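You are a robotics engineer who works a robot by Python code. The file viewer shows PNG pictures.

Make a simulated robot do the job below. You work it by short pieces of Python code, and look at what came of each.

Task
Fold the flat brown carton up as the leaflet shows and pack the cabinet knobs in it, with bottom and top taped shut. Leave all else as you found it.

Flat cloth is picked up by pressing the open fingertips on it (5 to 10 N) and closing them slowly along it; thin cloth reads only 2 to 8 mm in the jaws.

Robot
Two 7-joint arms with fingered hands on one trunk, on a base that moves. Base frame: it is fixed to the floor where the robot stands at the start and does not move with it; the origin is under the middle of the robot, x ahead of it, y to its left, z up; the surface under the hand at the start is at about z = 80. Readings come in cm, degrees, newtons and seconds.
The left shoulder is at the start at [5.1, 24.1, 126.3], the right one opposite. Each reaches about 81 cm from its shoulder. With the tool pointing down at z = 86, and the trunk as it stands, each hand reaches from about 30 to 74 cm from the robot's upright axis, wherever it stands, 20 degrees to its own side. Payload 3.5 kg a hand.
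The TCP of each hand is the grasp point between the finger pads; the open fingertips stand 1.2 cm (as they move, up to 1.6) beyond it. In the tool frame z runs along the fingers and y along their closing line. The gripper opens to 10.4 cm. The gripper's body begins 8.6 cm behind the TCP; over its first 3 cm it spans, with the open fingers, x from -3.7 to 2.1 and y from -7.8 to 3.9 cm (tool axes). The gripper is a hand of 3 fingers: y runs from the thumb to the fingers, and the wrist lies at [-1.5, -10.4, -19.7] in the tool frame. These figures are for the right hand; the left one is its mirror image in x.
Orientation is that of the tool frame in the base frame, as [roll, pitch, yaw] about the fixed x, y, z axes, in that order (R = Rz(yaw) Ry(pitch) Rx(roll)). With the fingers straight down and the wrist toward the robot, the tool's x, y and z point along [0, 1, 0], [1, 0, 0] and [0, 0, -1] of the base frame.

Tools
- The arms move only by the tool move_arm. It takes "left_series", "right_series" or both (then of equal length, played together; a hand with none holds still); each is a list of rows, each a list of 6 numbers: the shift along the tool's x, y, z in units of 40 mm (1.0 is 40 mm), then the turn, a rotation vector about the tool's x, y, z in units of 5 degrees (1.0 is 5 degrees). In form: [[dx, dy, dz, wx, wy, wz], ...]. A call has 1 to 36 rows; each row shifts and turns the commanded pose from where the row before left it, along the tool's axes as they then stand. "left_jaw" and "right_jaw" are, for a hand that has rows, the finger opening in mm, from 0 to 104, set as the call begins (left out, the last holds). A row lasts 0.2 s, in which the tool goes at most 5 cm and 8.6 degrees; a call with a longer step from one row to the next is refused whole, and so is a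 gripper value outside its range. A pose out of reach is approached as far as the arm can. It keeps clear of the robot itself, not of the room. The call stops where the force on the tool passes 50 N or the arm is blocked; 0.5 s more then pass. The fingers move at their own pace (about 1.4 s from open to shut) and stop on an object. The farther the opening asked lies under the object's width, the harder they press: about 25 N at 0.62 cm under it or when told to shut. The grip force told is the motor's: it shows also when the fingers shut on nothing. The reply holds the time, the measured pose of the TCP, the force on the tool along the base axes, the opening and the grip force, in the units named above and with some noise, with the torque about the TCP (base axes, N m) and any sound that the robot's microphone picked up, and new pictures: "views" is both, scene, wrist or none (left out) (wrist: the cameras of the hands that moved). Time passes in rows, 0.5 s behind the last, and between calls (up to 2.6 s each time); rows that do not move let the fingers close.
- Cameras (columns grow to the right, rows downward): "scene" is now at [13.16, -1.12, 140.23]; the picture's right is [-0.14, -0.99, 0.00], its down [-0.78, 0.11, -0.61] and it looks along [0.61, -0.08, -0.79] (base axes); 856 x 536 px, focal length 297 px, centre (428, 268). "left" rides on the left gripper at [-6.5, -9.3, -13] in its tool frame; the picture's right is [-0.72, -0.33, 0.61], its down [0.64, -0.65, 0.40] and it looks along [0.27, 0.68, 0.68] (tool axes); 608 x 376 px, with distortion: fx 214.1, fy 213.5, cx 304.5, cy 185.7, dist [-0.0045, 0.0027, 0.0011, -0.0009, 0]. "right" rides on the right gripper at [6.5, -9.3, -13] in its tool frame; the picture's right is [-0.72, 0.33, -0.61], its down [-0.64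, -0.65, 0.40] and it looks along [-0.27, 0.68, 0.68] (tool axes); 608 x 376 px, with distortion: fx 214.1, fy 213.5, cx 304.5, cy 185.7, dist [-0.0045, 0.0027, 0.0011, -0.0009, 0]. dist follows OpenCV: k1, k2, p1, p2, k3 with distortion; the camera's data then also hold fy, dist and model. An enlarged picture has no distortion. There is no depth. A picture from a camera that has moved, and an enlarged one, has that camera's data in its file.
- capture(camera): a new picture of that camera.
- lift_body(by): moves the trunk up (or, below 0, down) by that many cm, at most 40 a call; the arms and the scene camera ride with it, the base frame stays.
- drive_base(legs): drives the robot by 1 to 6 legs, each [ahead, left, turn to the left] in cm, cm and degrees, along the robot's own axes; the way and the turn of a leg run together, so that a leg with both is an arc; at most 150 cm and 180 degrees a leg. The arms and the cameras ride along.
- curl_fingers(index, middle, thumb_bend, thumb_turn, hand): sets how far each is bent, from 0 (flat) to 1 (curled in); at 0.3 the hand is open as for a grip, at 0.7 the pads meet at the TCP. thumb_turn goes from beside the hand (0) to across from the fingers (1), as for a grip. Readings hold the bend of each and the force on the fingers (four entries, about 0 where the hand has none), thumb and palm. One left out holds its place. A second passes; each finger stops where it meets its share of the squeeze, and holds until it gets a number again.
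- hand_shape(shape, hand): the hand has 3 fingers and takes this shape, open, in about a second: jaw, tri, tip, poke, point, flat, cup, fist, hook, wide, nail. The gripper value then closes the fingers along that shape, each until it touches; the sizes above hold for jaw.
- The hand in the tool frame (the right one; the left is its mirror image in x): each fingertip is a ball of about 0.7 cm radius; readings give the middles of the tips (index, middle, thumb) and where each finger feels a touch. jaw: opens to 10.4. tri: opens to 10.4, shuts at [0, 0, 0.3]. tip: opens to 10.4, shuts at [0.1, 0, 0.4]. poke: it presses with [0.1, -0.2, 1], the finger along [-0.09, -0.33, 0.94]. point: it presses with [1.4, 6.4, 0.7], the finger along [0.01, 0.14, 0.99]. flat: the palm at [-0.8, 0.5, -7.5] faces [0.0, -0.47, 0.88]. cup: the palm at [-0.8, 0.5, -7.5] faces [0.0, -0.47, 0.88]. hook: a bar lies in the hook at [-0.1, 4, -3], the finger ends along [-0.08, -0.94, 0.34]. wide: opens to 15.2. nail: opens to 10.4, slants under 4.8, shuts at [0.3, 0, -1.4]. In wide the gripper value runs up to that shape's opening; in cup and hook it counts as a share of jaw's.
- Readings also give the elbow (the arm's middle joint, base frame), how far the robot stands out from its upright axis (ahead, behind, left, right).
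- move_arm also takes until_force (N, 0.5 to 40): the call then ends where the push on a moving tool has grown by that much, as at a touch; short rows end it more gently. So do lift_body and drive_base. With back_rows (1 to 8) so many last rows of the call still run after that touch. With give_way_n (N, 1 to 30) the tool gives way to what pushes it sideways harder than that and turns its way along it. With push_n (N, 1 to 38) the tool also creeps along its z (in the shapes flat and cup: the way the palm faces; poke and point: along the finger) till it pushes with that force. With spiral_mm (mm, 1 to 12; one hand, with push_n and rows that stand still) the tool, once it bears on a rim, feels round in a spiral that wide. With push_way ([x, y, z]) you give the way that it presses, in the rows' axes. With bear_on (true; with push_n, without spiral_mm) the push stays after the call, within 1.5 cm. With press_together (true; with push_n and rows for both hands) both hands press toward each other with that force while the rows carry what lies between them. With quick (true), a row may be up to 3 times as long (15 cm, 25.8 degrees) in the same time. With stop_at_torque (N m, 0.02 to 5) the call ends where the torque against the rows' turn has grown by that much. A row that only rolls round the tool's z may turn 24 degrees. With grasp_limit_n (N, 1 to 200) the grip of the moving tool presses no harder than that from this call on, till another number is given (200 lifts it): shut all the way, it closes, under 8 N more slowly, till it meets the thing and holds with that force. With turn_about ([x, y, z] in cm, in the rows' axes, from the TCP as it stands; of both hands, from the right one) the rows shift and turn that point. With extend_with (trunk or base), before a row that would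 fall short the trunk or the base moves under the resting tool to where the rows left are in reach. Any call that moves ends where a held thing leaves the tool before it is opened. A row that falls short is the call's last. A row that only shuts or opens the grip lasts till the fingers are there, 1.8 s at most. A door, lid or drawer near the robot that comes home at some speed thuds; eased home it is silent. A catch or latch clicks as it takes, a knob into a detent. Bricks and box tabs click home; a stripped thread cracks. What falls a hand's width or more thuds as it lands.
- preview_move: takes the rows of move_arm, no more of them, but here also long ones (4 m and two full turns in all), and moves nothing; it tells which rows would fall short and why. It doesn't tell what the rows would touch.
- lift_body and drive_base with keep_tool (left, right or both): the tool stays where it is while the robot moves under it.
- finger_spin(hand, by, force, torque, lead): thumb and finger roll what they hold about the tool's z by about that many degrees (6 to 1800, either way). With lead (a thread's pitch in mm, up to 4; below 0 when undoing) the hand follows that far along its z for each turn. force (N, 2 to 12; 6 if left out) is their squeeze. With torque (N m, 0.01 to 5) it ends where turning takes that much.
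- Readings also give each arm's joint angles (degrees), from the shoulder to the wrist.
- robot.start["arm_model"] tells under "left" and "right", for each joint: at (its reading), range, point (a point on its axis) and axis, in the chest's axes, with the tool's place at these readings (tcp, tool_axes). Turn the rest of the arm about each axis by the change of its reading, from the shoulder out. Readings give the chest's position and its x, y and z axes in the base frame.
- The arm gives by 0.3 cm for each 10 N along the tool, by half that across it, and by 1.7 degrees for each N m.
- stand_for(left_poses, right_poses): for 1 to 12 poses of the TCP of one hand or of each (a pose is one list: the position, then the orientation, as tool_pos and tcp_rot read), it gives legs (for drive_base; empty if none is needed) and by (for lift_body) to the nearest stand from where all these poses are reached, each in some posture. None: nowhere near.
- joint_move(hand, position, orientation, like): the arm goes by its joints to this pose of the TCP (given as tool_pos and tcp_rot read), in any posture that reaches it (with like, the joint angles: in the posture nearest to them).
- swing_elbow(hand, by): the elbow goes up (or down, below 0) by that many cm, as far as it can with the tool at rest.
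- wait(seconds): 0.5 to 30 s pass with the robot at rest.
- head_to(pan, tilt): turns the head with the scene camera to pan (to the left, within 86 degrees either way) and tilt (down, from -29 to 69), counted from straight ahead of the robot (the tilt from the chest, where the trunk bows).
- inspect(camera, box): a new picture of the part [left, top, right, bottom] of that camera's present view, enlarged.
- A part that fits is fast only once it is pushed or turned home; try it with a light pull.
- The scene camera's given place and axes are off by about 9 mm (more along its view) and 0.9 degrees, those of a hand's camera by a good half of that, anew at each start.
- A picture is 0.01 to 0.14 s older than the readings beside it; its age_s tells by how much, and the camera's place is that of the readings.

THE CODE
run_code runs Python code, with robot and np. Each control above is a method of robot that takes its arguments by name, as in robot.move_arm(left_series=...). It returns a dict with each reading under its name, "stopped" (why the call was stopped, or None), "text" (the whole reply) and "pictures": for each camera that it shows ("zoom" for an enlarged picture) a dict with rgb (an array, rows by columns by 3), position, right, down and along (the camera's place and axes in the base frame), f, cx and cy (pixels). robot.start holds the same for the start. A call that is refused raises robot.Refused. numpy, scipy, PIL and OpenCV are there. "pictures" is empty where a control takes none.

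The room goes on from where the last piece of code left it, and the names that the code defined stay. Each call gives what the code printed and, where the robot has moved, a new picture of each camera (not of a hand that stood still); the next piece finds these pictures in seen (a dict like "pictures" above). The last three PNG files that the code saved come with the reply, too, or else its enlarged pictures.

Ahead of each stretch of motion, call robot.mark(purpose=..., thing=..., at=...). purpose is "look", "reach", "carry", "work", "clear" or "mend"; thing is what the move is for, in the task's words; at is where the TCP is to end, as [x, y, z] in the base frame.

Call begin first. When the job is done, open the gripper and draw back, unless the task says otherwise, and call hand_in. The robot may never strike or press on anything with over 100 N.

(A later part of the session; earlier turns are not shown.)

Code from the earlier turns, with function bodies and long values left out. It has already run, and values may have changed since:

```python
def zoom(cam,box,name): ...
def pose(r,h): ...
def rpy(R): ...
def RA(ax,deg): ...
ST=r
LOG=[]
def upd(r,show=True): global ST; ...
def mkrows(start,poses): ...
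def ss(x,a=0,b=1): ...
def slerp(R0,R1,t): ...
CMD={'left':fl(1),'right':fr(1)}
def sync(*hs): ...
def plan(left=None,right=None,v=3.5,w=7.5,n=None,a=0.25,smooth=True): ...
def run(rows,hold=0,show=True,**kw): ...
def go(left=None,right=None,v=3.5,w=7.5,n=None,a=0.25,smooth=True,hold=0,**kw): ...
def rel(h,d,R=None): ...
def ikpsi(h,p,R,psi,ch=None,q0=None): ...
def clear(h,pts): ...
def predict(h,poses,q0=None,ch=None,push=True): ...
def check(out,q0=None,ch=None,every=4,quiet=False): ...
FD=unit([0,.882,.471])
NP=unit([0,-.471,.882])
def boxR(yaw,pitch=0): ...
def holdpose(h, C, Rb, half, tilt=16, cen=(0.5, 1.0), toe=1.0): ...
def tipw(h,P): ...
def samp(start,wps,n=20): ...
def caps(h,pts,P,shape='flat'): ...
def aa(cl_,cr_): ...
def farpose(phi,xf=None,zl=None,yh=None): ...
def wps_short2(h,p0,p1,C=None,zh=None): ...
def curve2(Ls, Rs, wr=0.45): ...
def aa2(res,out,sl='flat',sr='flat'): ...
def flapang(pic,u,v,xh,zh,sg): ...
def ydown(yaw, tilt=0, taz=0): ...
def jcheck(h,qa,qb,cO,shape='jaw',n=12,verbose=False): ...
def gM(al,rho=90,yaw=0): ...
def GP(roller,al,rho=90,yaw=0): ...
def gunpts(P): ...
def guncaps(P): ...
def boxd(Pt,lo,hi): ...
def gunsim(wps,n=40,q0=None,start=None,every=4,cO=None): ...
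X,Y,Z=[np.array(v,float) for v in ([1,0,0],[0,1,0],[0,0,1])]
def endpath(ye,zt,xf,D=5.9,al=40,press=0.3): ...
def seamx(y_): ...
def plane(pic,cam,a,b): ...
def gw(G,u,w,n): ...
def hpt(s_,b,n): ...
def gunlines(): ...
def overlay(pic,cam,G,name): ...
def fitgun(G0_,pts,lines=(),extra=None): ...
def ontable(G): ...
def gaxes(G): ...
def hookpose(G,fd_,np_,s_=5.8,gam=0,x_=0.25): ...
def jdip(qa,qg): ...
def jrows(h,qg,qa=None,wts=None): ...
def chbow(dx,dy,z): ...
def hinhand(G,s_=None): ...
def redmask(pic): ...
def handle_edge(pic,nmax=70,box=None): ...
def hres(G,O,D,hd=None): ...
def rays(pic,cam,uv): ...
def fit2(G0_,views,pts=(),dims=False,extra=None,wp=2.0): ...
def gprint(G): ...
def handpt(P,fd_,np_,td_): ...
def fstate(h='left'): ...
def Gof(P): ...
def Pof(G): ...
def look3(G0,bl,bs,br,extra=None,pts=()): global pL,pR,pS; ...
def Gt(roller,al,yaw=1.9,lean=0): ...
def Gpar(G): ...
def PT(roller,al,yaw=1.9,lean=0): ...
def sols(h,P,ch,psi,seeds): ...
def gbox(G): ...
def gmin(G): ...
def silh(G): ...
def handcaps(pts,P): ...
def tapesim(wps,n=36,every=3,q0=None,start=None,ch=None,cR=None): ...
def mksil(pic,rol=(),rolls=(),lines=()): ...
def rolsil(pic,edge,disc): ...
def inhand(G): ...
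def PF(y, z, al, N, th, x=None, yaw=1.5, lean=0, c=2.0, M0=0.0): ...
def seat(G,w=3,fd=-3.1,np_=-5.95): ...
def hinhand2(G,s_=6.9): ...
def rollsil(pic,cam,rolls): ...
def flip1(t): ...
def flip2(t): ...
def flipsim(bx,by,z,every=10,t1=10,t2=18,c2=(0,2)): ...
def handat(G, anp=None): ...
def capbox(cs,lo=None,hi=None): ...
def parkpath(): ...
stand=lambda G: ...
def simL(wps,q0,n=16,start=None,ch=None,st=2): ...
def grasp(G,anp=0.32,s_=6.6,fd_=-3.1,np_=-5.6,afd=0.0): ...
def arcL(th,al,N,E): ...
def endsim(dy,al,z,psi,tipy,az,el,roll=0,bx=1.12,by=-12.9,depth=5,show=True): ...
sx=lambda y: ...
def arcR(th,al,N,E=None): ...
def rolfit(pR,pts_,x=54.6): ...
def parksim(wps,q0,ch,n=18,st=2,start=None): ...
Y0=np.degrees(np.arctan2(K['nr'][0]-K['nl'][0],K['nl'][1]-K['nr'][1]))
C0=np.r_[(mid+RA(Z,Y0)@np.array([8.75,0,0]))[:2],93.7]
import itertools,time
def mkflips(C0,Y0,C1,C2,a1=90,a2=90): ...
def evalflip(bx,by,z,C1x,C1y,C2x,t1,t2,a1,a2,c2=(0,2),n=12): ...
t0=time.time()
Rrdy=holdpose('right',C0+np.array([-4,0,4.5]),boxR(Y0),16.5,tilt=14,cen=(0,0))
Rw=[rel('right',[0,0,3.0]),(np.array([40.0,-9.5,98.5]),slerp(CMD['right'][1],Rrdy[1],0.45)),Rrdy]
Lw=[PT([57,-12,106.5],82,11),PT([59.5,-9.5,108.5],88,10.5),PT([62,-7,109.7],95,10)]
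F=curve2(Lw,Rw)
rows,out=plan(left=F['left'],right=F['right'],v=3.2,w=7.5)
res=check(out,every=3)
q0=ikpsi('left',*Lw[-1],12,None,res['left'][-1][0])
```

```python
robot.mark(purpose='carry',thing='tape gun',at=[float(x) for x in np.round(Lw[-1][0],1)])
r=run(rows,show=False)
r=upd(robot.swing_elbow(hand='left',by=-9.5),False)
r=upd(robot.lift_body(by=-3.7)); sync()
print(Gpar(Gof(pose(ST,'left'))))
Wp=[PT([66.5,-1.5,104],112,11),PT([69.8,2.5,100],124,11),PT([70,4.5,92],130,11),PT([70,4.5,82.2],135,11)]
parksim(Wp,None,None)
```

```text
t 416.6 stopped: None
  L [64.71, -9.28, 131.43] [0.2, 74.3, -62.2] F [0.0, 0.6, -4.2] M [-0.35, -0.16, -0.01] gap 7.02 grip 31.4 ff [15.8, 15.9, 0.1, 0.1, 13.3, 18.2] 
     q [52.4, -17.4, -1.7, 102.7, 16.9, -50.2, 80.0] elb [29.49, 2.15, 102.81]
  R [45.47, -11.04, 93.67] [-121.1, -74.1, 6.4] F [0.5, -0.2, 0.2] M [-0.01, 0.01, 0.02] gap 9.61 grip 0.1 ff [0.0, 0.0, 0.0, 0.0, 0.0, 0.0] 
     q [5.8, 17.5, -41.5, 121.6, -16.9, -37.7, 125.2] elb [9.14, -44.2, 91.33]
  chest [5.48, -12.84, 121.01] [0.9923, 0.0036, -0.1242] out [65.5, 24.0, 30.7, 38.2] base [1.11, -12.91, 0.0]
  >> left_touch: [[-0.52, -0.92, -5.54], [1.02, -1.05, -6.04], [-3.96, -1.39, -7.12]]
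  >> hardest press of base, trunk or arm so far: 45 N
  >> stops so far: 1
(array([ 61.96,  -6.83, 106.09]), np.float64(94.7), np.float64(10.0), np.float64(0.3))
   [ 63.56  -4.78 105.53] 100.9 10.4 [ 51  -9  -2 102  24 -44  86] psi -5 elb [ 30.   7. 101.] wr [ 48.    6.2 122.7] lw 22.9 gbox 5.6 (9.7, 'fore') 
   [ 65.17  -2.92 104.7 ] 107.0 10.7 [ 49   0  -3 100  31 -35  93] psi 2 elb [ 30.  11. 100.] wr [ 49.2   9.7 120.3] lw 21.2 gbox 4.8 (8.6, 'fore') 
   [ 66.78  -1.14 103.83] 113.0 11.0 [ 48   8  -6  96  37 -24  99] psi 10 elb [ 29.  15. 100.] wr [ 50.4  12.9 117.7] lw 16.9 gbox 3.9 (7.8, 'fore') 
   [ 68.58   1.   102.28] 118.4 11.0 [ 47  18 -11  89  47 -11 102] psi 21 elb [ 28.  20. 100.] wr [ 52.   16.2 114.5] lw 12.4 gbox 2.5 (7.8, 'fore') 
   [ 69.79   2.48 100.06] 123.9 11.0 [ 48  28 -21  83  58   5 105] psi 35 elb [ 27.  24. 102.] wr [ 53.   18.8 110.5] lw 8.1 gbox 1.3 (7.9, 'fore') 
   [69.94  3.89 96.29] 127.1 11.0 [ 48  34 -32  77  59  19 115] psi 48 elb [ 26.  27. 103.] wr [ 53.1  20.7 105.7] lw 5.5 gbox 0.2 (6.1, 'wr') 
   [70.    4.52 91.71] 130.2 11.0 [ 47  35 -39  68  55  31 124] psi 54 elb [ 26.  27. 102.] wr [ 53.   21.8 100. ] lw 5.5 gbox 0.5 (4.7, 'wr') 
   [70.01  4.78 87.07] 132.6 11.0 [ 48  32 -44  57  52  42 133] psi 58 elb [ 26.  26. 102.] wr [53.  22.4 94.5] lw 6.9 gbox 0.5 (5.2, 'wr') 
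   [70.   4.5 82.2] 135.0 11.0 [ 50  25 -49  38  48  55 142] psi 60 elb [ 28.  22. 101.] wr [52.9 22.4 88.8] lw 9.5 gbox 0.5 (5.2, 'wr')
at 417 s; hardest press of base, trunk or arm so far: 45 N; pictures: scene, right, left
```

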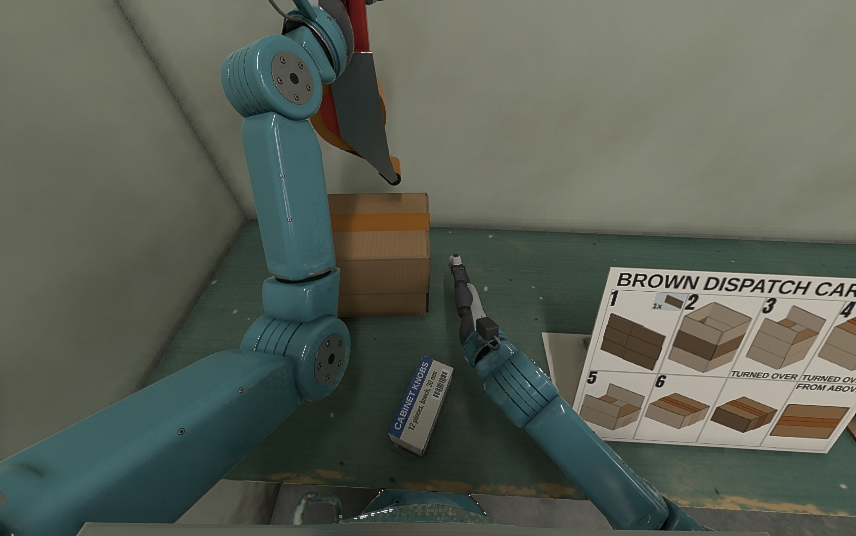

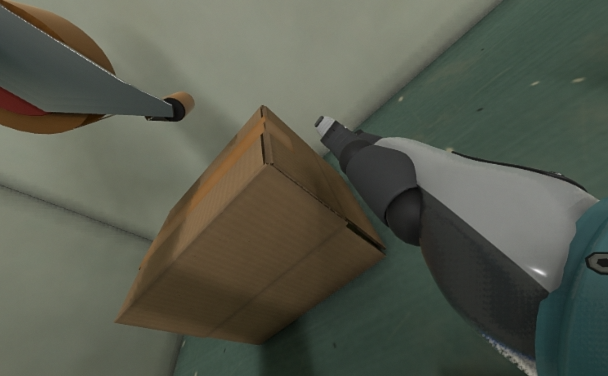

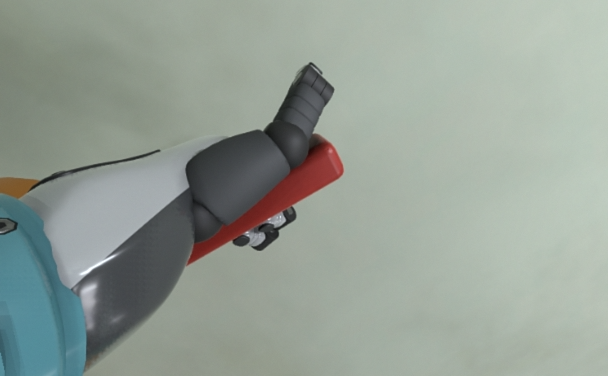

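```python
pT=zoom('right',[240,95,400,215],'zl.png')
pS=zoom('scene',[280,0,480,200],'zs.png'); pR=zoom('right',[0,0,220,140],'zr.png')
G0_=Gof(pose(ST,'left'))
for p,c in ((pS,'scene'),(pR,'right')): overlay(p,c,G0_,'z'+c[0]+'.png')
```

```text
at 417 s; hardest press of base, trunk or arm so far: 45 N; pictures: zl.png, zs.png, zr.png
```

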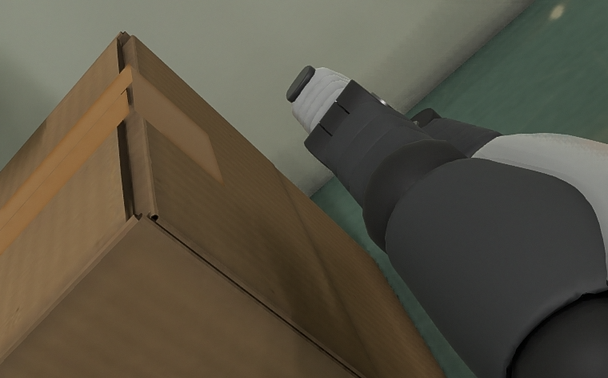

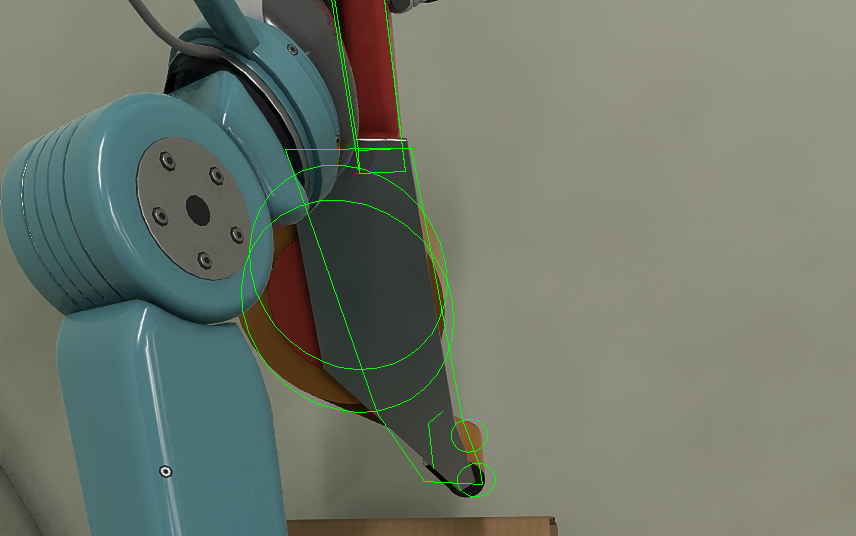

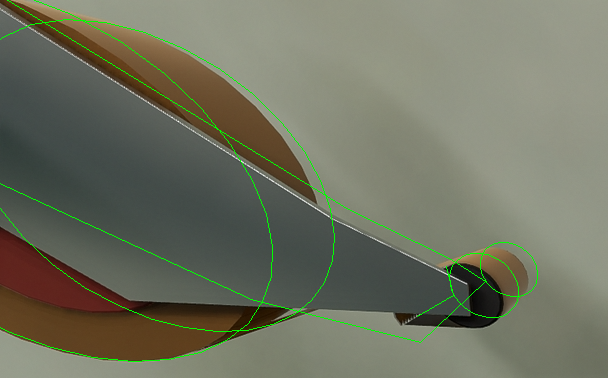

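```python
f2=rollsil(pR,'right',[((140,361),.5),((230,340),.5),((30,340),.5),((317,203),5.5),((260,110),5.5),((190,50),5.5),((110,26),5.5)])
f3=rollsil(pS,'scene',[((290,385),.5),((350,404),.5),((255,350),.5),((443,270),5.5)])
G=fit2(G0_,[(zoom('left',[130,90,390,330],'zl.png'),'left',None)],pts=[(pS,'scene',(407,139),(18.11,.34,0)),(pS,'scene',(466,479),(0,0,.5)),(pR,'right',(475,296),(0,0,.5)),(pR,'right',(503,272),(0,0,5.7))],extra=lambda G:f2(G)+f3(G),wp=2)
print(Gpar(G),Gpar(G0_),np.round(f2(G),2),np.round(f3(G),2)); inhand(G)
for p,c in ((pS,'scene'),(pR,'right')): overlay(p,c,G,'z'+c[0]+'.png')
```

```text
n [70] rms [0.15] dims 
(array([ 62.25,  -6.19, 105.86]), np.float64(92.6), np.float64(8.3), np.float64(0.5)) (array([ 61.96,  -6.83, 106.09]), np.float64(94.7), np.float64(10.0), np.float64(0.3)) [-0.01 -0.1   0.2  -0.57 -0.32  0.1   0.06] [ 0.04 -0.18  0.1  -0.09]
2 [-3.68 -7.06  4.7 ] 6.4 [-3.06 -5.89  0.5 ] 12 [-2.27 -4.4  -4.84] a [ 0.14  0.27 -0.95] b [-0.13 -0.95 -0.28] n [ 0.98 -0.17  0.1 ]
at 417 s; hardest press of base, trunk or arm so far: 45 N; pictures: zl.png, zs.png, zr.png
```

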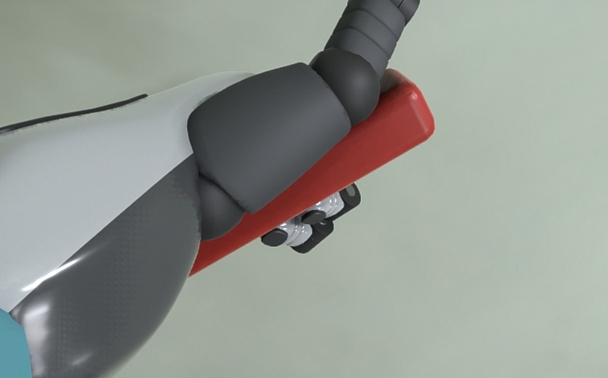

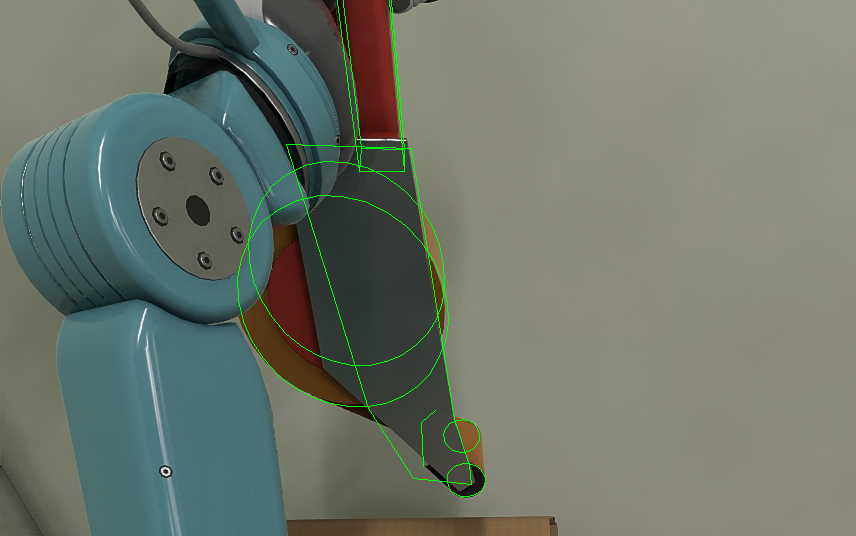

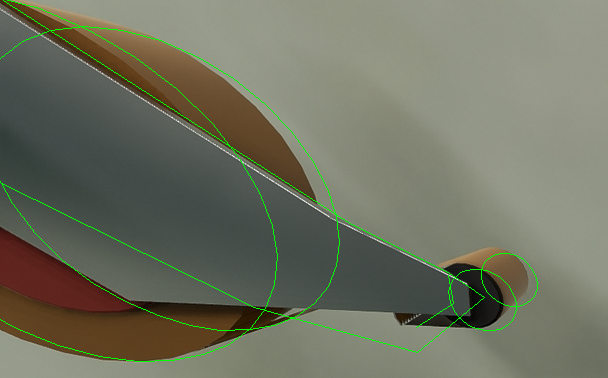

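```python
Pm=pose(ST,'left'); GH=(Pm[1].T@(G[0]-Pm[0]),Pm[1].T@G[1]); BHI=np.array([64.3,13.0,98.7])
Wp=[PT([66.8,-1.2,104],111,9.5),PT([70.1,2.5,100],123,10),PT([70.3,4.7,92],130,10),PT([70.3,4.7,82.3],135.5,10)]
parksim(Wp,None,None,st=3)
rows,out=plan(left=Wp,v=3.0,w=6)
robot.mark(purpose='carry',thing='tape gun',at=[float(x) for x in np.round(Wp[-1][0],1)])
r=run(rows,hold=2)
print(Gpar(Gof(pose(ST,'left'))))
pL=zoom('left',[0,90,400,376],'zl.png')
```

```text
[ 64.62  -3.38 104.96] 102.3 8.9 [ 50  -5  -2 101  27 -39  90] psi -2 elb [ 30.   9. 101.] wr [ 48.6   7.9 121.6] lw 22.9 gbox 5.0 (9.1, 'fore') 
   [ 67.05  -0.9  103.87] 111.9 9.5 [ 48   8  -5  96  36 -25 100] psi 9 elb [ 29.  15. 100.] wr [ 50.4  12.8 118. ] lw 17.3 gbox 4.0 (7.9, 'fore') 
   [ 69.68   1.95 101.13] 120.3 9.9 [ 47  21 -13  86  51  -5 103] psi 24 elb [ 28.  21. 101.] wr [ 52.6  17.4 112.7] lw 11.2 gbox 2.4 (7.4, 'fore') 
   [70.25  4.04 96.21] 126.6 10.0 [ 46  32 -28  77  58  17 115] psi 44 elb [ 26.  26. 102.] wr [ 53.   20.6 105.7] lw 6.2 gbox 1.4 (5.7, 'wr') 
   [70.31  4.9  89.52] 131.5 10.0 [ 46  33 -38  64  53  36 129] psi 54 elb [ 26.  26. 102.] wr [52.9 22.2 97.3] lw 6.3 gbox 1.6 (4.6, 'wr') 
   [70.3  4.7 82.3] 135.5 10.0 [ 49  25 -46  38  47  54 143] psi 58 elb [ 28.  22. 101.] wr [52.8 22.5 88.7] lw 9.5 gbox 1.5 (4.9, 'wr') 
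t 421.4 stopped: None
  L [69.79, 19.43, 103.19] [-14.9, 32.1, -73.5] F [0.0, 0.4, -5.2] M [0.13, -0.12, -0.02] gap 7.02 grip 33.4 ff [17.2, 14.5, 0.1, 0.1, 11.2, 23.2] 
     q [50.0, 23.6, -45.6, 35.2, 45.6, 54.8, 145.0] elb [28.33, 21.24, 101.63]
  R [45.44, -11.11, 93.6] [-120.9, -74.0, 6.2] F [1.2, 0.3, -0.4] M [0.02, 0.02, -0.01] gap 9.61 grip 0.1 ff [0.0, 0.0, 0.1, 0.0, 0.0, 0.0] 
     q [5.7, 17.5, -41.5, 121.5, -16.9, -37.5, 125.2] elb [9.14, -44.2, 91.33]
  chest [5.49, -12.85, 121.03] [0.9923, 0.0036, -0.1241] out [70.7, 24.0, 43.8, 38.1] base [1.12, -12.91, 0.0]
  >> left_mean force: [0.1, -0.01, -4.28]
  >> left_touch: [[-0.46, -0.91, -5.46], [1.04, -1.0, -6.16], [-3.65, -1.4, -7.1]]
  >> right_mean force: [0.28, 0.0, 0.03]
  >> left joints allow a turn about the tool's z of: [10.0, -20.0]
  >> hardest press of base, trunk or arm so far: 45 N
  >> stops so far: 1
(array([70.6 ,  4.44, 82.12]), np.float64(135.5), np.float64(9.8), np.float64(-0.0))
at 421 s; hardest press of base, trunk or arm so far: 45 N; pictures: scene, left, zl.png
```

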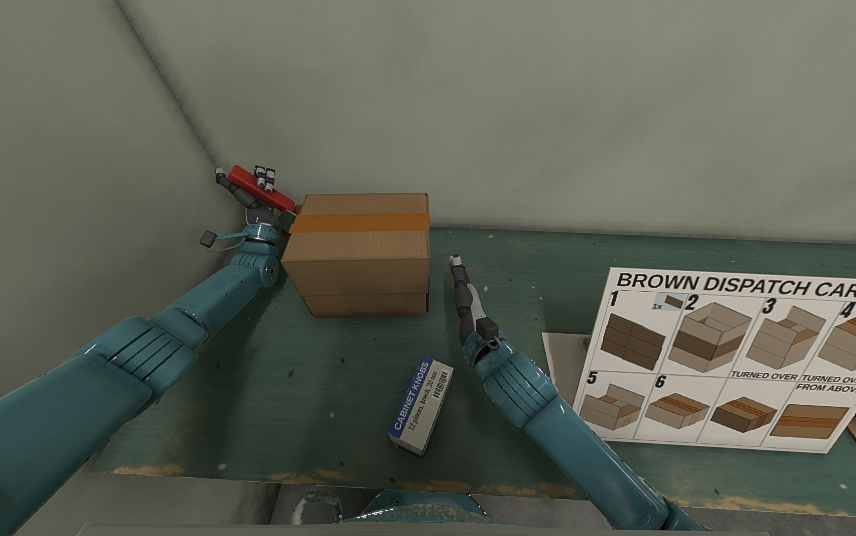

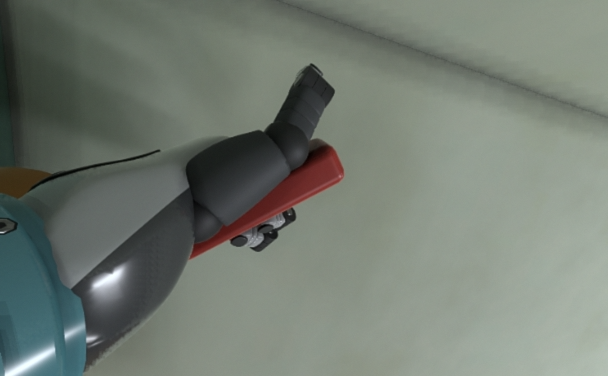

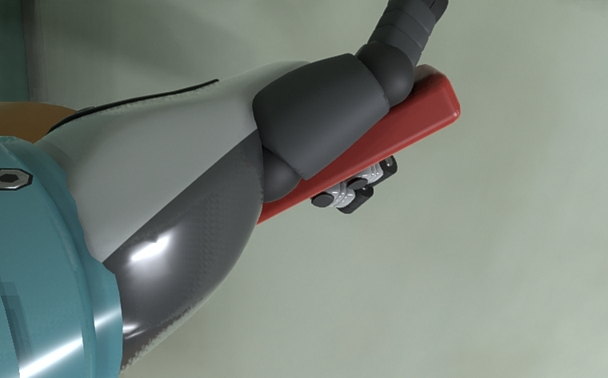

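```python
rows={'left':mkrows(CMD['left'],[rel('left',[0,0,-0.2*i]) for i in range(1,10)])}
r=run(rows,until_force=4.0,show=False)
r=upd(robot.wait(seconds=0.5))
Gq=Gof(pose(ST,'left')); print(Gpar(Gq),gw(Gq,11,5.05,3))
```

```text
t 423.9 stopped: None
  L [69.71, 19.67, 102.36] [-15.0, 31.6, -73.4] F [-0.5, 0.1, -3.8] M [-0.13, -0.04, -0.01] gap 6.98 grip 30.2 ff [14.6, 15.3, 0.0, 0.0, 12.3, 18.4] 
     q [51.1, 21.6, -46.3, 30.0, 44.8, 57.5, 147.3] elb [28.66, 20.38, 101.5]
  R [45.42, -11.13, 93.6] [-120.9, -74.0, 6.2] F [0.0, -0.5, -0.1] M [-0.02, -0.01, 0.0] gap 9.61 grip 0.0 ff [0.0, 0.1, 0.1, 0.0, 0.1, 0.0] 
     q [5.7, 17.5, -41.5, 121.5, -16.9, -37.5, 125.2] elb [9.14, -44.2, 91.33]
  chest [5.47, -12.86, 121.03] [0.9923, 0.0036, -0.124] out [70.7, 24.0, 43.8, 38.2] base [1.12, -12.91, 0.0]
  >> left_mean force: [-0.12, -0.41, -2.11]
  >> left_touch: [[-0.5, -0.95, -5.53], [1.02, -1.0, -6.05], [-3.88, -1.23, -7.09]]
  >> right_mean force: [-0.32, 0.06, 0.08]
  >> hardest press of base, trunk or arm so far: 45 N
  >> stops so far: 1
(array([70.58,  4.5 , 81.42]), np.float64(136.0), np.float64(10.0), np.float64(0.0)) [68.6  15.75 85.43]
at 424 s; hardest press of base, trunk or arm so far: 45 N; pictures: scene, left
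```

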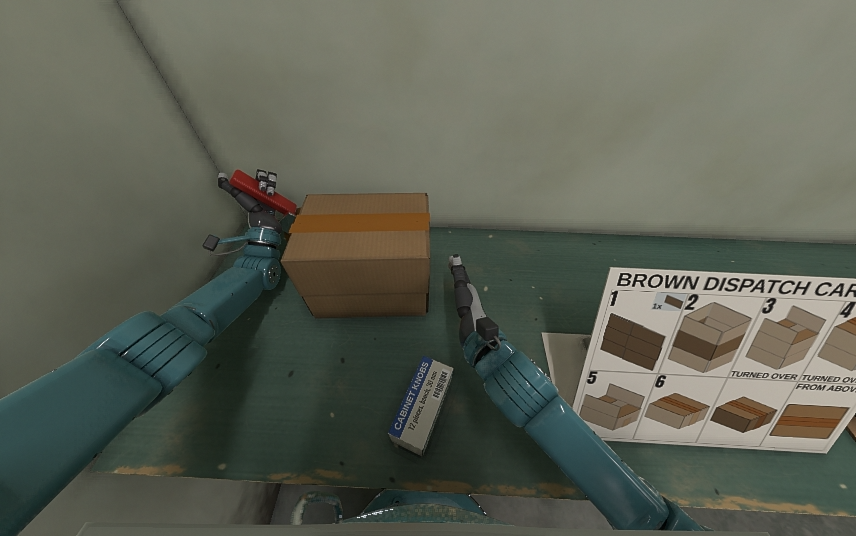

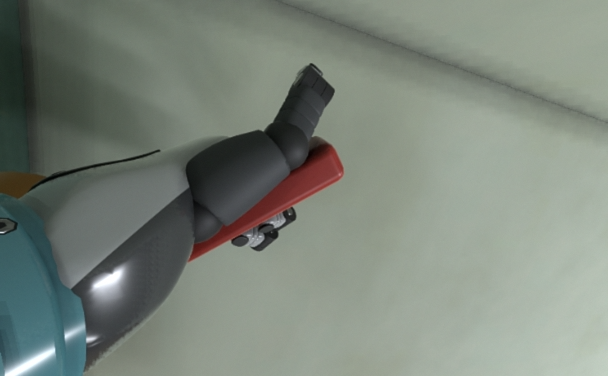

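```python
sync('left')
r=go(left=[rel('left',[0,0,-0.5])],n=2,hold=3)
Gq=Gof(pose(ST,'left')); print(Gpar(Gq),gw(Gq,11,5.05,3))
```

```text
t 424.9 stopped: None
  L [69.84, 19.52, 102.28] [-15.0, 31.8, -73.6] F [-0.1, 1.9, 5.2] M [0.14, 0.22, -0.09] gap 6.97 grip 30.1 ff [14.3, 16.3, 0.1, 0.0, 11.6, 16.7] 
     q [52.1, 20.8, -46.9, 27.5, 44.2, 58.4, 148.3] elb [29.06, 20.23, 101.78]
  R [45.38, -10.95, 93.69] [-120.9, -74.0, 6.2] F [-0.3, -0.6, 0.8] M [0.01, 0.0, -0.02] gap 9.61 grip 0.0 ff [0.0, 0.0, 0.0, 0.0, 0.1, 0.0] 
     q [5.7, 17.5, -41.5, 121.4, -16.9, -37.5, 125.2] elb [9.14, -44.2, 91.33]
  chest [5.43, -12.89, 120.99] [0.9924, 0.0037, -0.1233] out [70.9, 24.0, 43.8, 38.2] base [1.12, -12.91, 0.0]
  >> left_mean force: [0.15, 1.35, 5.11]
  >> left_touch: [[-0.51, -0.92, -5.58], [0.98, -1.04, -6.06], [-3.99, -1.34, -6.98]]
  >> right_mean force: [0.12, -0.02, -0.2]
  >> left joints allow a turn about the tool's z of: [0.0, -20.0]
  >> hardest press of base, trunk or arm so far: 45 N
  >> stops so far: 1
(array([70.63,  4.42, 81.29]), np.float64(135.8), np.float64(9.8), np.float64(0.0)) [68.7  15.66 85.33]
at 425 s; hardest press of base, trunk or arm so far: 45 N; pictures: scene
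```

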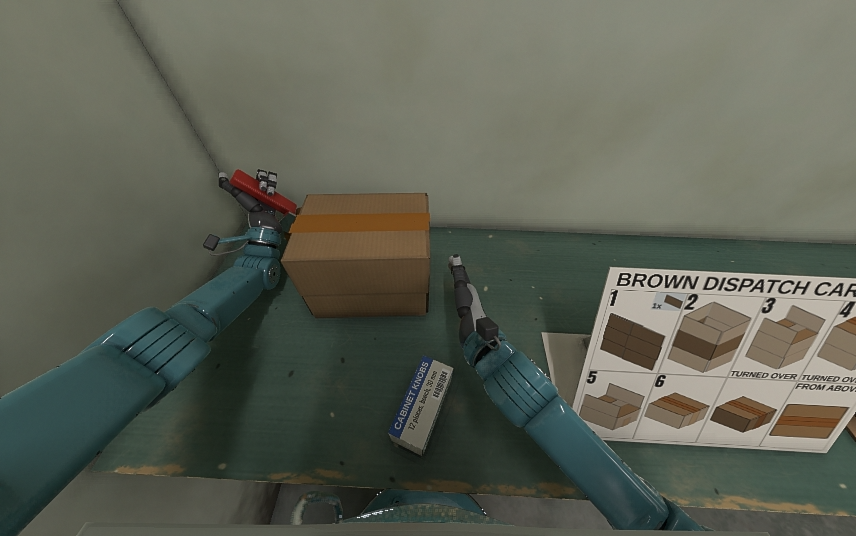

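```python
for i,L in enumerate(LOG):
    if 290<L['time']<362: print(i,L['time'],L['left_tool_pos'],L['left_tcp_rot'],L['left_bend'],np.round(L['left_joint angles']).astype(int),L['left_elbow'],L['left_ft_force'],L['chest position'][2])
```

```text
130 295.5 [60.83, -30.74, 116.44] [149.1, 59.1, 87.8] [0.97, 1.0, 0.35, 0.04] [ 68  -5 -71  78  -8 -59 127] [32.9, 6.44, 115.95] [0.3, -1.5, 2.4] 128.3
131 299.0 [61.03, -35.19, 111.31] [150.5, 46.1, 89.1] [0.97, 1.0, 0.34, 0.0] [ 79 -16 -89  60   2 -58 132] [32.7, 1.14, 120.65] [0.2, 0.5, 2.3] 128.3
132 301.5 [60.95, -35.45, 110.74] [150.2, 46.4, 88.6] [0.97, 1.0, 0.34, 0.0] [ 79 -16 -90  58   1 -57 133] [32.43, 0.73, 120.74] [0.4, -0.2, 3.8] 128.36
133 304.8 [60.92, -35.86, 111.27] [150.3, 47.6, 88.6] [0.98, 1.0, 0.34, 0.02] [ 78 -17 -88  58   0 -56 133] [32.47, 0.53, 120.29] [-0.4, 0.5, -3.9] 128.36
134 306.3 [61.82, -33.72, 120.75] [149.3, 50.5, 89.3] [0.98, 1.0, 0.34, 0.02] [ 89 -12 -85  67  11 -62 131] [34.52, 2.93, 125.84] [0.3, -0.3, -3.8] 128.37
135 308.3 [75.6, 2.36, 125.58] [130.4, 82.1, 79.5] [0.98, 1.0, 0.34, 0.03] [ 80  33 -72  75   1 -26 156] [31.45, 26.63, 122.37] [-0.8, -0.1, -4.7] 128.25
136 310.1 [75.59, 2.39, 125.59] [132.0, 82.7, 81.2] [0.98, 1.0, 0.34, 0.03] [ 57  11 -18  75  20 -33  87] [30.71, 17.1, 112.07] [0.1, -0.7, -4.1] 128.19
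137 311.8 [75.53, 2.38, 119.32] [131.5, 82.7, 80.7] [0.98, 1.0, 0.34, 0.03] [ 54  -2   0  80  20 -40  66] [31.43, 11.27, 103.73] [-0.1, 0.3, -4.4] 122.04
138 314.9 [74.65, 9.96, 104.8] [-16.4, 75.5, -65.6] [0.99, 1.0, 0.33, 0.0] [ 46  23 -32  63  58   9  80] [26.73, 22.69, 101.47] [1.0, 0.2, -2.5] 122.02
139 317.4 [72.92, 18.5, 101.47] [-22.7, 51.8, -74.2] [0.99, 1.0, 0.33, 0.0] [ 53  27 -56  38  53  41 128] [28.35, 23.91, 103.81] [0.5, 0.1, -1.5] 122.02
140 318.7 [72.96, 19.18, 101.14] [-23.0, 50.4, -74.6] [0.99, 1.0, 0.33, 0.0] [ 54  26 -57  34  52  44 132] [28.9, 23.12, 103.81] [0.2, -0.1, 2.7] 121.95
141 320.0 [72.94, 19.24, 100.9] [-23.2, 50.1, -74.6] [0.89, 0.83, 0.34, 0.02] [ 54  26 -57  34  52  44 132] [28.93, 23.04, 103.66] [-1.2, 0.4, -0.3] 121.94
142 322.8 [67.7, 20.26, 111.25] [-30.6, 64.9, -73.6] [0.72, 0.69, 0.34, 0.03] [ 29  14   9  91  52 -20  76] [20.66, 19.82, 95.63] [-0.6, 0.5, 0.2] 122.05
143 326.8 [53.03, 1.88, 107.82] [-115.5, 80.1, -177.9] [0.68, 0.69, 0.34, 0.03] [ 12  17  -4 129  33 -50  87] [12.7, 20.65, 93.49] [0.9, -0.1, -0.1] 122.09
144 327.7 [53.04, 1.9, 107.84] [-115.8, 80.2, -178.1] [0.05, 0.03, 0.75, 0.13] [ 12  17  -4 129  33 -50  87] [12.34, 20.76, 93.35] [-0.4, -0.4, 0.0] 122.09
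145 332.0 [53.04, 10.36, 107.8] [-115.5, 80.1, -177.9] [0.0, 0.01, 0.32, 0.0] [ 12  17  -4 129  33 -50  87] [12.62, 29.2, 93.05] [-0.6, -0.6, 0.2] 122.1
146 334.0 [52.83, 10.34, 107.84] [-115.8, 80.2, -178.1] [0.53, 0.56, 0.81, 0.22] [ 12  17  -4 129  33 -50  87] [12.79, 29.21, 93.14] [-0.2, 0.6, -0.3] 122.11
147 336.4 [52.86, 0.89, 107.9] [-115.5, 80.2, -177.9] [0.68, 0.68, 0.4, 0.05] [ 12  17  -4 129  33 -50  87] [12.48, 19.81, 93.33] [0.1, -0.5, 0.0] 122.1
148 337.6 [52.93, 1.1, 104.92] [-115.3, 80.1, -177.6] [0.68, 0.68, 0.4, 0.05] [ 12  10   0 131  34 -54  80] [12.67, 16.49, 89.54] [-0.5, 0.3, 0.6] 119.0
149 338.9 [52.93, 1.11, 104.89] [-115.3, 80.1, -177.6] [0.68, 0.68, 1.0, 0.09] [ 12  10   0 131  34 -54  80] [12.67, 16.49, 89.54] [0.0, -0.7, -0.5] 119.0
150 343.6 [72.17, 24.9, 106.78] [-28.6, 47.1, -82.1] [0.68, 0.68, 1.0, 0.27] [ 44  12  22  60 104 -36  30] [27.52, 18.25, 96.52] [0.0, -0.1, 0.2] 118.99
151 344.9 [72.17, 24.89, 106.78] [-28.6, 47.1, -82.1] [0.68, 0.68, 0.8, 0.09] [ 44  12  22  60 104 -36  30] [27.52, 18.25, 96.52] [0.3, 0.4, -0.3] 118.99
152 346.8 [71.88, 23.26, 104.02] [-28.2, 28.9, -85.2] [0.68, 0.68, 0.87, 0.06] [ 45   4  30  53 113 -41  27] [27.91, 14.97, 96.3] [0.9, -0.1, -0.2] 118.99
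153 348.8 [72.24, 20.34, 101.51] [-28.0, 30.8, -85.1] [0.68, 0.68, 0.87, 0.06] [ 46   1  32  48 114 -43  18] [27.86, 13.22, 96.35] [-0.3, 1.0, 0.0] 118.99
154 350.1 [72.25, 20.36, 101.51] [-28.0, 30.7, -85.1] [0.79, 0.85, 0.88, 0.06] [ 46   1  32  48 114 -43  18] [27.86, 13.22, 96.35] [0.9, 0.1, -0.1] 118.99
155 351.4 [72.24, 20.36, 101.51] [-28.0, 30.8, -85.1] [0.87, 0.93, 0.88, 0.06] [ 46   1  32  48 114 -43  18] [27.86, 13.22, 96.35] [-0.3, 0.2, -0.1] 118.99
156 352.7 [72.26, 20.28, 101.57] [-28.1, 30.9, -84.8] [0.95, 0.98, 0.39, 0.05] [ 46   1  32  49 114 -43  19] [27.86, 13.22, 96.35] [-1.8, 0.9, 2.7] 118.99
157 354.0 [72.25, 20.26, 101.6] [-27.9, 30.9, -84.9] [0.96, 0.98, 0.84, 0.04] [ 46   1  32  49 114 -43  18] [27.86, 13.22, 96.35] [-0.9, 1.2, 2.4] 118.99
158 355.3 [72.26, 20.26, 101.56] [-27.9, 31.1, -84.9] [0.96, 0.98, 0.76, 0.04] [ 46   1  32  48 114 -43  18] [28.3, 13.48, 96.54] [0.2, 1.2, 3.0] 118.99
159 356.2 [72.25, 20.25, 101.58] [-27.5, 30.7, -84.7] [0.96, 1.0, 0.86, 0.03] [ 46   1  32  48 115 -44  18] [28.53, 13.15, 96.3] [1.8, 0.8, 1.3] 118.99
160 358.6 [72.46, 19.14, 117.01] [-25.7, 54.7, -91.1] [0.96, 1.0, 0.89, 0.04] [ 51  19   9  68  94 -39  50] [29.42, 21.42, 99.64] [-0.9, 0.3, -3.8] 118.99
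161 359.2 [72.48, 19.15, 116.98] [-25.6, 54.6, -91.0] [0.96, 1.0, 0.89, 0.04] [ 51  18   9  68  94 -39  50] [28.86, 21.13, 99.59] [0.3, 0.9, -4.5] 118.99
162 361.5 [60.09, 21.46, 117.84] [-25.3, 49.0, -90.7] [0.96, 1.0, 0.89, 0.04] [ 26  24  18 102  90 -36  75] [19.22, 24.38, 93.74] [0.1, -0.6, -3.4] 118.99
at 425 s; hardest press of base, trunk or arm so far: 45 N; pictures: none, as the robot has not moved
```

```python
GS=Gt([70.6,4.45,81.22],135.5,9.9); P0=pose(ST,'left'); a_,b_,n_=gaxes(GS); npw=P0[1]@NP
Lrdy=holdpose('left',C0+np.array([-4,0,2.5]),boxR(Y0),16.5,tilt=14,cen=(0,0))
Ws=[(P0[0]-0.4*npw+0.8*a_,P0[1]),(P0[0]-0.5*npw+4.5*a_,P0[1]),(P0[0]-0.4*npw+9*a_,P0[1])]
print(Ws[-1][0],Lrdy[0],rpy(Lrdy[1]))
for yw,mid in ((12,[64,22.5,111.5]),(20,[64,22,111.5])):
    Wm=(np.array(mid,float),RA(Z,yw)@slerp(P0[1],Lrdy[1],0.3)); Wm2=(np.array([53,16,105.]),RA(Z,yw*0.4)@slerp(P0[1],Lrdy[1],0.75))
    print('yaw',yw); simL(Ws+[Wm,Wm2,Lrdy],None,n=24,st=2)
```

```text
[ 68.85  25.57 108.73] [44.04 10.45 96.39] [-117.1    76.   -176.95]
yaw 12
   [ 69.3  22.8 105.4] [ 49  29 -45  41  47  52 147] psi 60 elb [ 27.  24. 102.] wr [52.7 25.6 90.7] lw 6.4 h -2.7 hand (8.0, 'wr')
   [ 68.8  25.6 108.8] [ 47  36 -42  51  49  45 145] psi 61 elb [ 25.  27. 103.] wr [52.1 28.4 94.2] lw 3.6 h -1.9 hand (10.8, 'wr')
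   [ 67.2  24.7 110.5] [ 39  41 -33  70  56  32 128] psi 59 elb [ 22.  30. 102.] wr [49.3 27.8 97.5] lw 2.7 h 0.5 hand (10.2, 'wr')
   [ 64.9  23.1 111.4] [ 27  40 -18  86  65  17 104] psi 49 elb [18. 30. 99.] wr [ 45.9  26.3 100.1] lw 3.1 h 2.7 palm (8.8, 'wr')
   [ 62.6  21.6 111.3] [19 34 -5 97 68  3 90] psi 39 elb [15. 28. 97.] wr [ 42.8  26.  101.7] lw 4.9 h 4.6 palm (9.1, 'wr')
   [ 60.1  20.2 110.1] [ 13  33   1 104  66  -7  87] psi 37 elb [13. 28. 96.] wr [ 40.   26.2 102.4] lw 5.5 h 6.2 palm (9.9, 'hand')
   [ 57.4  18.6 108.3] [  7  33   5 110  63 -13  87] psi 39 elb [10. 28. 96.] wr [ 37.1  26.1 102.6] lw 5.2 h 8.0 fing (8.7, 'hand')
   [ 54.7  17.  106.3] [  1  35   7 116  61 -17  87] psi 42 elb [ 7. 29. 96.] wr [ 34.5  25.9 102.7] lw 4.7 h 10.2 fing (7.3, 'hand')
   [ 52.   15.4 104.3] [ -5  36   8 121  58 -20  86] psi 45 elb [ 5. 29. 97.] wr [ 32.   25.3 102.6] lw 4.2 h 12.6 fing (5.2, 'fing')
   [ 49.4  13.8 102. ] [-11  37   8 124  56 -21  85] psi 48 elb [ 3. 29. 97.] wr [ 29.7  24.5 101.8] lw 4.1 h 15.2 fing (2.8, 'fing')
   [46.7 12.1 99.3] [-16  37   8 127  54 -21  82] psi 51 elb [ 0. 29. 98.] wr [ 27.5  23.4 100.7] lw 4.2 h 17.9 fing (0.3, 'fing')
   [44.  10.4 96.4] [-22  36   6 129  51 -21  80] psi 54 elb [-2. 29. 98.] wr [25.3 22.3 99.4] lw 4.5 h 20.6 fing (1.1, 'fing')
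yaw 20
   [ 69.3  23.  105.6] [ 49  30 -44  42  47  51 146] psi 60 elb [ 27.  24. 102.] wr [52.7 25.7 90.9] lw 6.2 h -2.7 hand (8.1, 'wr')
   [ 68.7  25.5 109. ] [ 47  37 -41  53  50  44 143] psi 61 elb [ 25.  28. 103.] wr [51.9 28.2 94.5] lw 3.7 h -1.8 hand (10.6, 'wr')
   [ 67.3  24.6 110.5] [ 37  39 -29  72  59  30 120] psi 54 elb [ 21.  29. 101.] wr [49.2 26.6 97.5] lw 3.7 h 0.4 hand (9.0, 'wr')
   [ 65.2  22.9 111.4] [25 30 -9 88 69 13 89] psi 35 elb [18. 26. 97.] wr [46.1 24.  99.9] lw 7.1 h 2.5 palm (6.5, 'wr')
   [ 63.1  21.4 111.4] [ 21   9  13  99  66 -11  67] psi 6 elb [17. 17. 93.] wr [ 43.1  22.8 101.5] lw 9.5 h 4.6 palm (6.0, 'wr')
   [ 60.6  20.  110.4] [ 16  12  13 106  57 -18  77] psi 11 elb [14. 18. 92.] wr [ 40.   23.6 102.3] lw 8.9 h 6.4 palm (8.0, 'wr')
   [ 57.8  18.6 108.6] [ 10  15  14 112  57 -24  77] psi 16 elb [11. 20. 92.] wr [ 37.   24.1 102.5] lw 8.5 h 8.2 fing (8.1, 'hand')
   [ 55.   17.1 106.5] [  4  18  15 118  57 -29  77] psi 22 elb [ 8. 21. 92.] wr [ 34.2  24.4 102.6] lw 8.4 h 10.4 fing (7.0, 'hand')
   [ 52.2  15.6 104.4] [ -2  21  15 122  58 -32  76] psi 27 elb [ 6. 23. 93.] wr [ 31.8  24.4 102.6] lw 8.5 h 12.7 fing (5.4, 'fing')
   [ 49.5  13.9 102.1] [ -8  23  14 125  59 -32  73] psi 33 elb [ 3. 24. 94.] wr [ 29.5  23.9 101.8] lw 9.1 h 15.3 fing (2.9, 'fing')
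   [46.8 12.2 99.4] [-14  25  13 128  60 -31  69] psi 38 elb [ 0. 24. 94.] wr [ 27.3  23.2 100.7] lw 9.3 h 17.9 fing (0.4, 'fing')
   [44.  10.4 96.4] [-20  26  11 129  60 -30  65] psi 42 elb [-2. 25. 95.] wr [25.3 22.3 99.4] lw 8.9 h 20.6 fing (1.1, 'fing')
at 425 s; hardest press of base, trunk or arm so far: 45 N; pictures: none, as the robot has not moved
```

```python
robot.mark(purpose='clear',thing='tape gun',at=[53,17,104])
r=upd(robot.curl_fingers(hand='left',index=0.66,middle=0.66)); fstate()
pS=zoom('scene',[190,140,330,260],'zs.png')
```

```text
t 426.5 stopped: None
  L [69.75, 19.57, 101.86] [-14.8, 32.1, -73.4] F [0.4, 0.2, -0.2] M [-0.01, -0.03, -0.01] gap 7.88 grip 0.1 ff [0.4, 0.1, 0.1, 0.0, 0.0, 0.4] 
     q [52.3, 20.4, -47.2, 25.9, 43.7, 59.5, 148.8] elb [29.15, 19.74, 101.46]
  R [45.42, -10.95, 93.69] [-120.9, -74.0, 6.2] F [-0.4, 0.4, 0.3] M [0.01, 0.05, -0.02] gap 9.61 grip 0.0 ff [0.0, 0.1, 0.0, 0.1, 0.1, 0.1] 
     q [5.7, 17.5, -41.5, 121.5, -16.9, -37.5, 125.2] elb [9.14, -44.2, 91.33]
  chest [5.48, -12.89, 120.98] [0.9923, 0.0036, -0.1238] out [72.9, 24.0, 44.0, 38.2] base [1.12, -12.91, 0.0]
  >> left_mean force: [0.23, 0.61, 0.7]
  >> left_touch: [[-0.96, 2.08, -6.25], -, -]
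  >> right_mean force: [0.0, 0.06, 0.16]
  >> hardest press of base, trunk or arm so far: 45 N
  >> stops so far: 1
bend [0.83, 0.8, 0.9, 0.02] fd [-1.9 -1.2 -0.1] np [-1.8 -1.8 -7.8] x [-0.48  1.09 -7.44] ff [0.4, 0.1, 0.1, 0.0, 0.0, 0.4]
  touch fd,np,x [[-1.1, -6.5, -0.96], None, None]
at 426 s; hardest press of base, trunk or arm so far: 45 N; pictures: scene, left, zs.png
```

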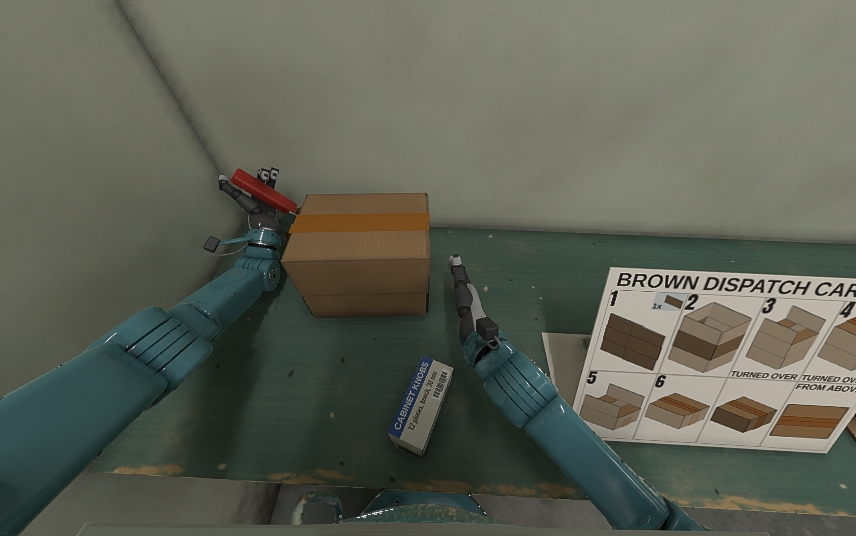

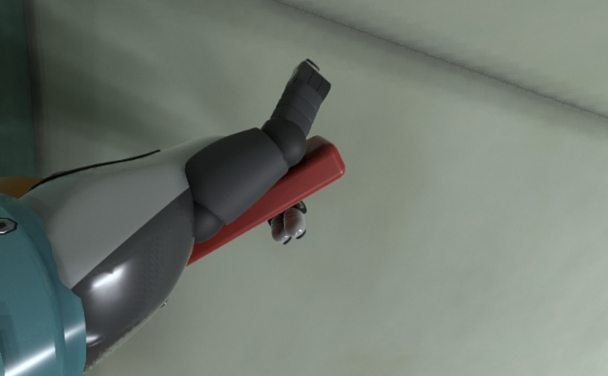

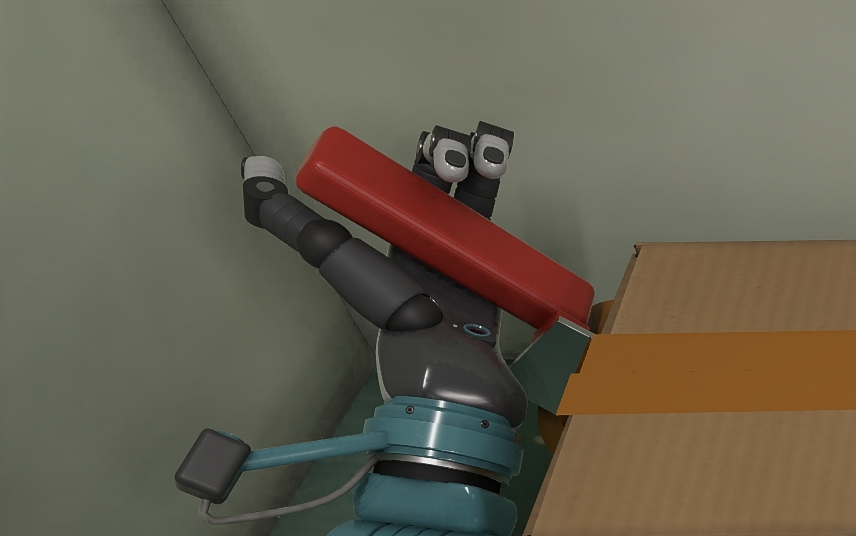

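```python
sync('left'); P1=pose(ST,'left'); fdw=P1[1]@FD
off=-0.3*npw+0.2*fdw
Ws=[(P1[0]+off+0.8*a_,P1[1]),(P1[0]+off+4.5*a_,P1[1]),(P1[0]+off+9.3*a_,P1[1])]
Wm=(np.array([64,22.2,111.7]),RA(Z,20)@slerp(P0[1],Lrdy[1],0.3)); Wm2=(np.array([53,17,103.5]),RA(Z,8)@slerp(P0[1],Lrdy[1],0.8))
simL(Ws+[Wm,Wm2],None,n=20,st=4)
ps=samp(CMD['left'],Ws,7); rows={'left':[[0]*6]*2+mkrows(CMD['left'],ps)}
r=run(rows)
fstate()
```

```text
[ 69.   25.7 108.4] [ 49  35 -43  48  48  47 147] psi 62 elb [ 26.  27. 103.] wr [52.4 28.5 93.8] lw 3.4 h -2.0 hand (10.9, 'wr')
   [ 66.2  23.8 111.2] [ 30  36 -18  82  65  21 104] psi 45 elb [20. 28. 99.] wr [47.4 25.4 99.1] lw 4.7 h 1.8 palm (7.8, 'wr')
   [ 62.3  21.2 111.4] [ 20  10  14 102  60 -15  73] psi 7 elb [17. 17. 92.] wr [ 42.   23.4 102.2] lw 9.0 h 5.4 palm (7.1, 'wr')
   [ 58.   19.  108.8] [ 10  16  15 113  55 -27  78] psi 17 elb [12. 20. 92.] wr [ 37.1  24.8 103.4] lw 7.8 h 8.2 fing (8.9, 'hand')
   [ 53.   17.  103.5] [ -1  23  15 119  60 -31  75] psi 30 elb [ 6. 24. 93.] wr [ 32.4  25.7 102.3] lw 7.2 h 11.7 fing (6.0, 'fing')
t 427.5 stopped: stopped in row 3 (left hand): the held thing left the tool; the commanded pose is now the measured one
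  L [69.75, 19.57, 101.88] [-14.8, 32.2, -73.5] F [-0.2, 1.2, -0.7] M [0.02, -0.02, -0.01] gap 8.44 grip 0.5 ff [0.3, 0.0, 0.0, 0.1, 0.1, 0.3] 
     q [52.3, 20.4, -47.2, 25.9, 43.6, 59.5, 148.8] elb [29.15, 19.74, 101.46]
  R [45.42, -10.94, 93.69] [-120.9, -74.0, 6.2] F [1.0, 0.6, -0.3] M [0.01, -0.01, -0.03] gap 9.61 grip 0.0 ff [0.0, 0.0, 0.0, 0.0, 0.0, 0.1] 
     q [5.7, 17.5, -41.5, 121.5, -16.9, -37.5, 125.2] elb [9.14, -44.2, 91.33]
  chest [5.48, -12.89, 120.99] [0.9923, 0.0037, -0.1238] out [72.8, 24.0, 44.0, 38.2] base [1.12, -12.91, 0.0]
  >> left_touch: [[-1.04, 2.14, -6.39], -, -]
  >> left joints allow a turn about the tool's z of: [0.0, -20.0]
  >> hardest press of base, trunk or arm so far: 45 N
  >> stops so far: 1
  >> stopped in row 3 (left hand): the held thing left the tool; the commanded pose is now the measured one
bend [0.77, 0.73, 0.9, 0.02] fd [-0.8  0.2 -0.1] np [-0.7 -0.6 -7.8] x [-0.48  1.02 -7.44] ff [0.3, 0.0, 0.0, 0.1, 0.1, 0.3]
  touch fd,np,x [[-1.1, -6.6, -1.04], None, None]
at 427 s; hardest press of base, trunk or arm so far: 45 N; pictures: scene, left
```

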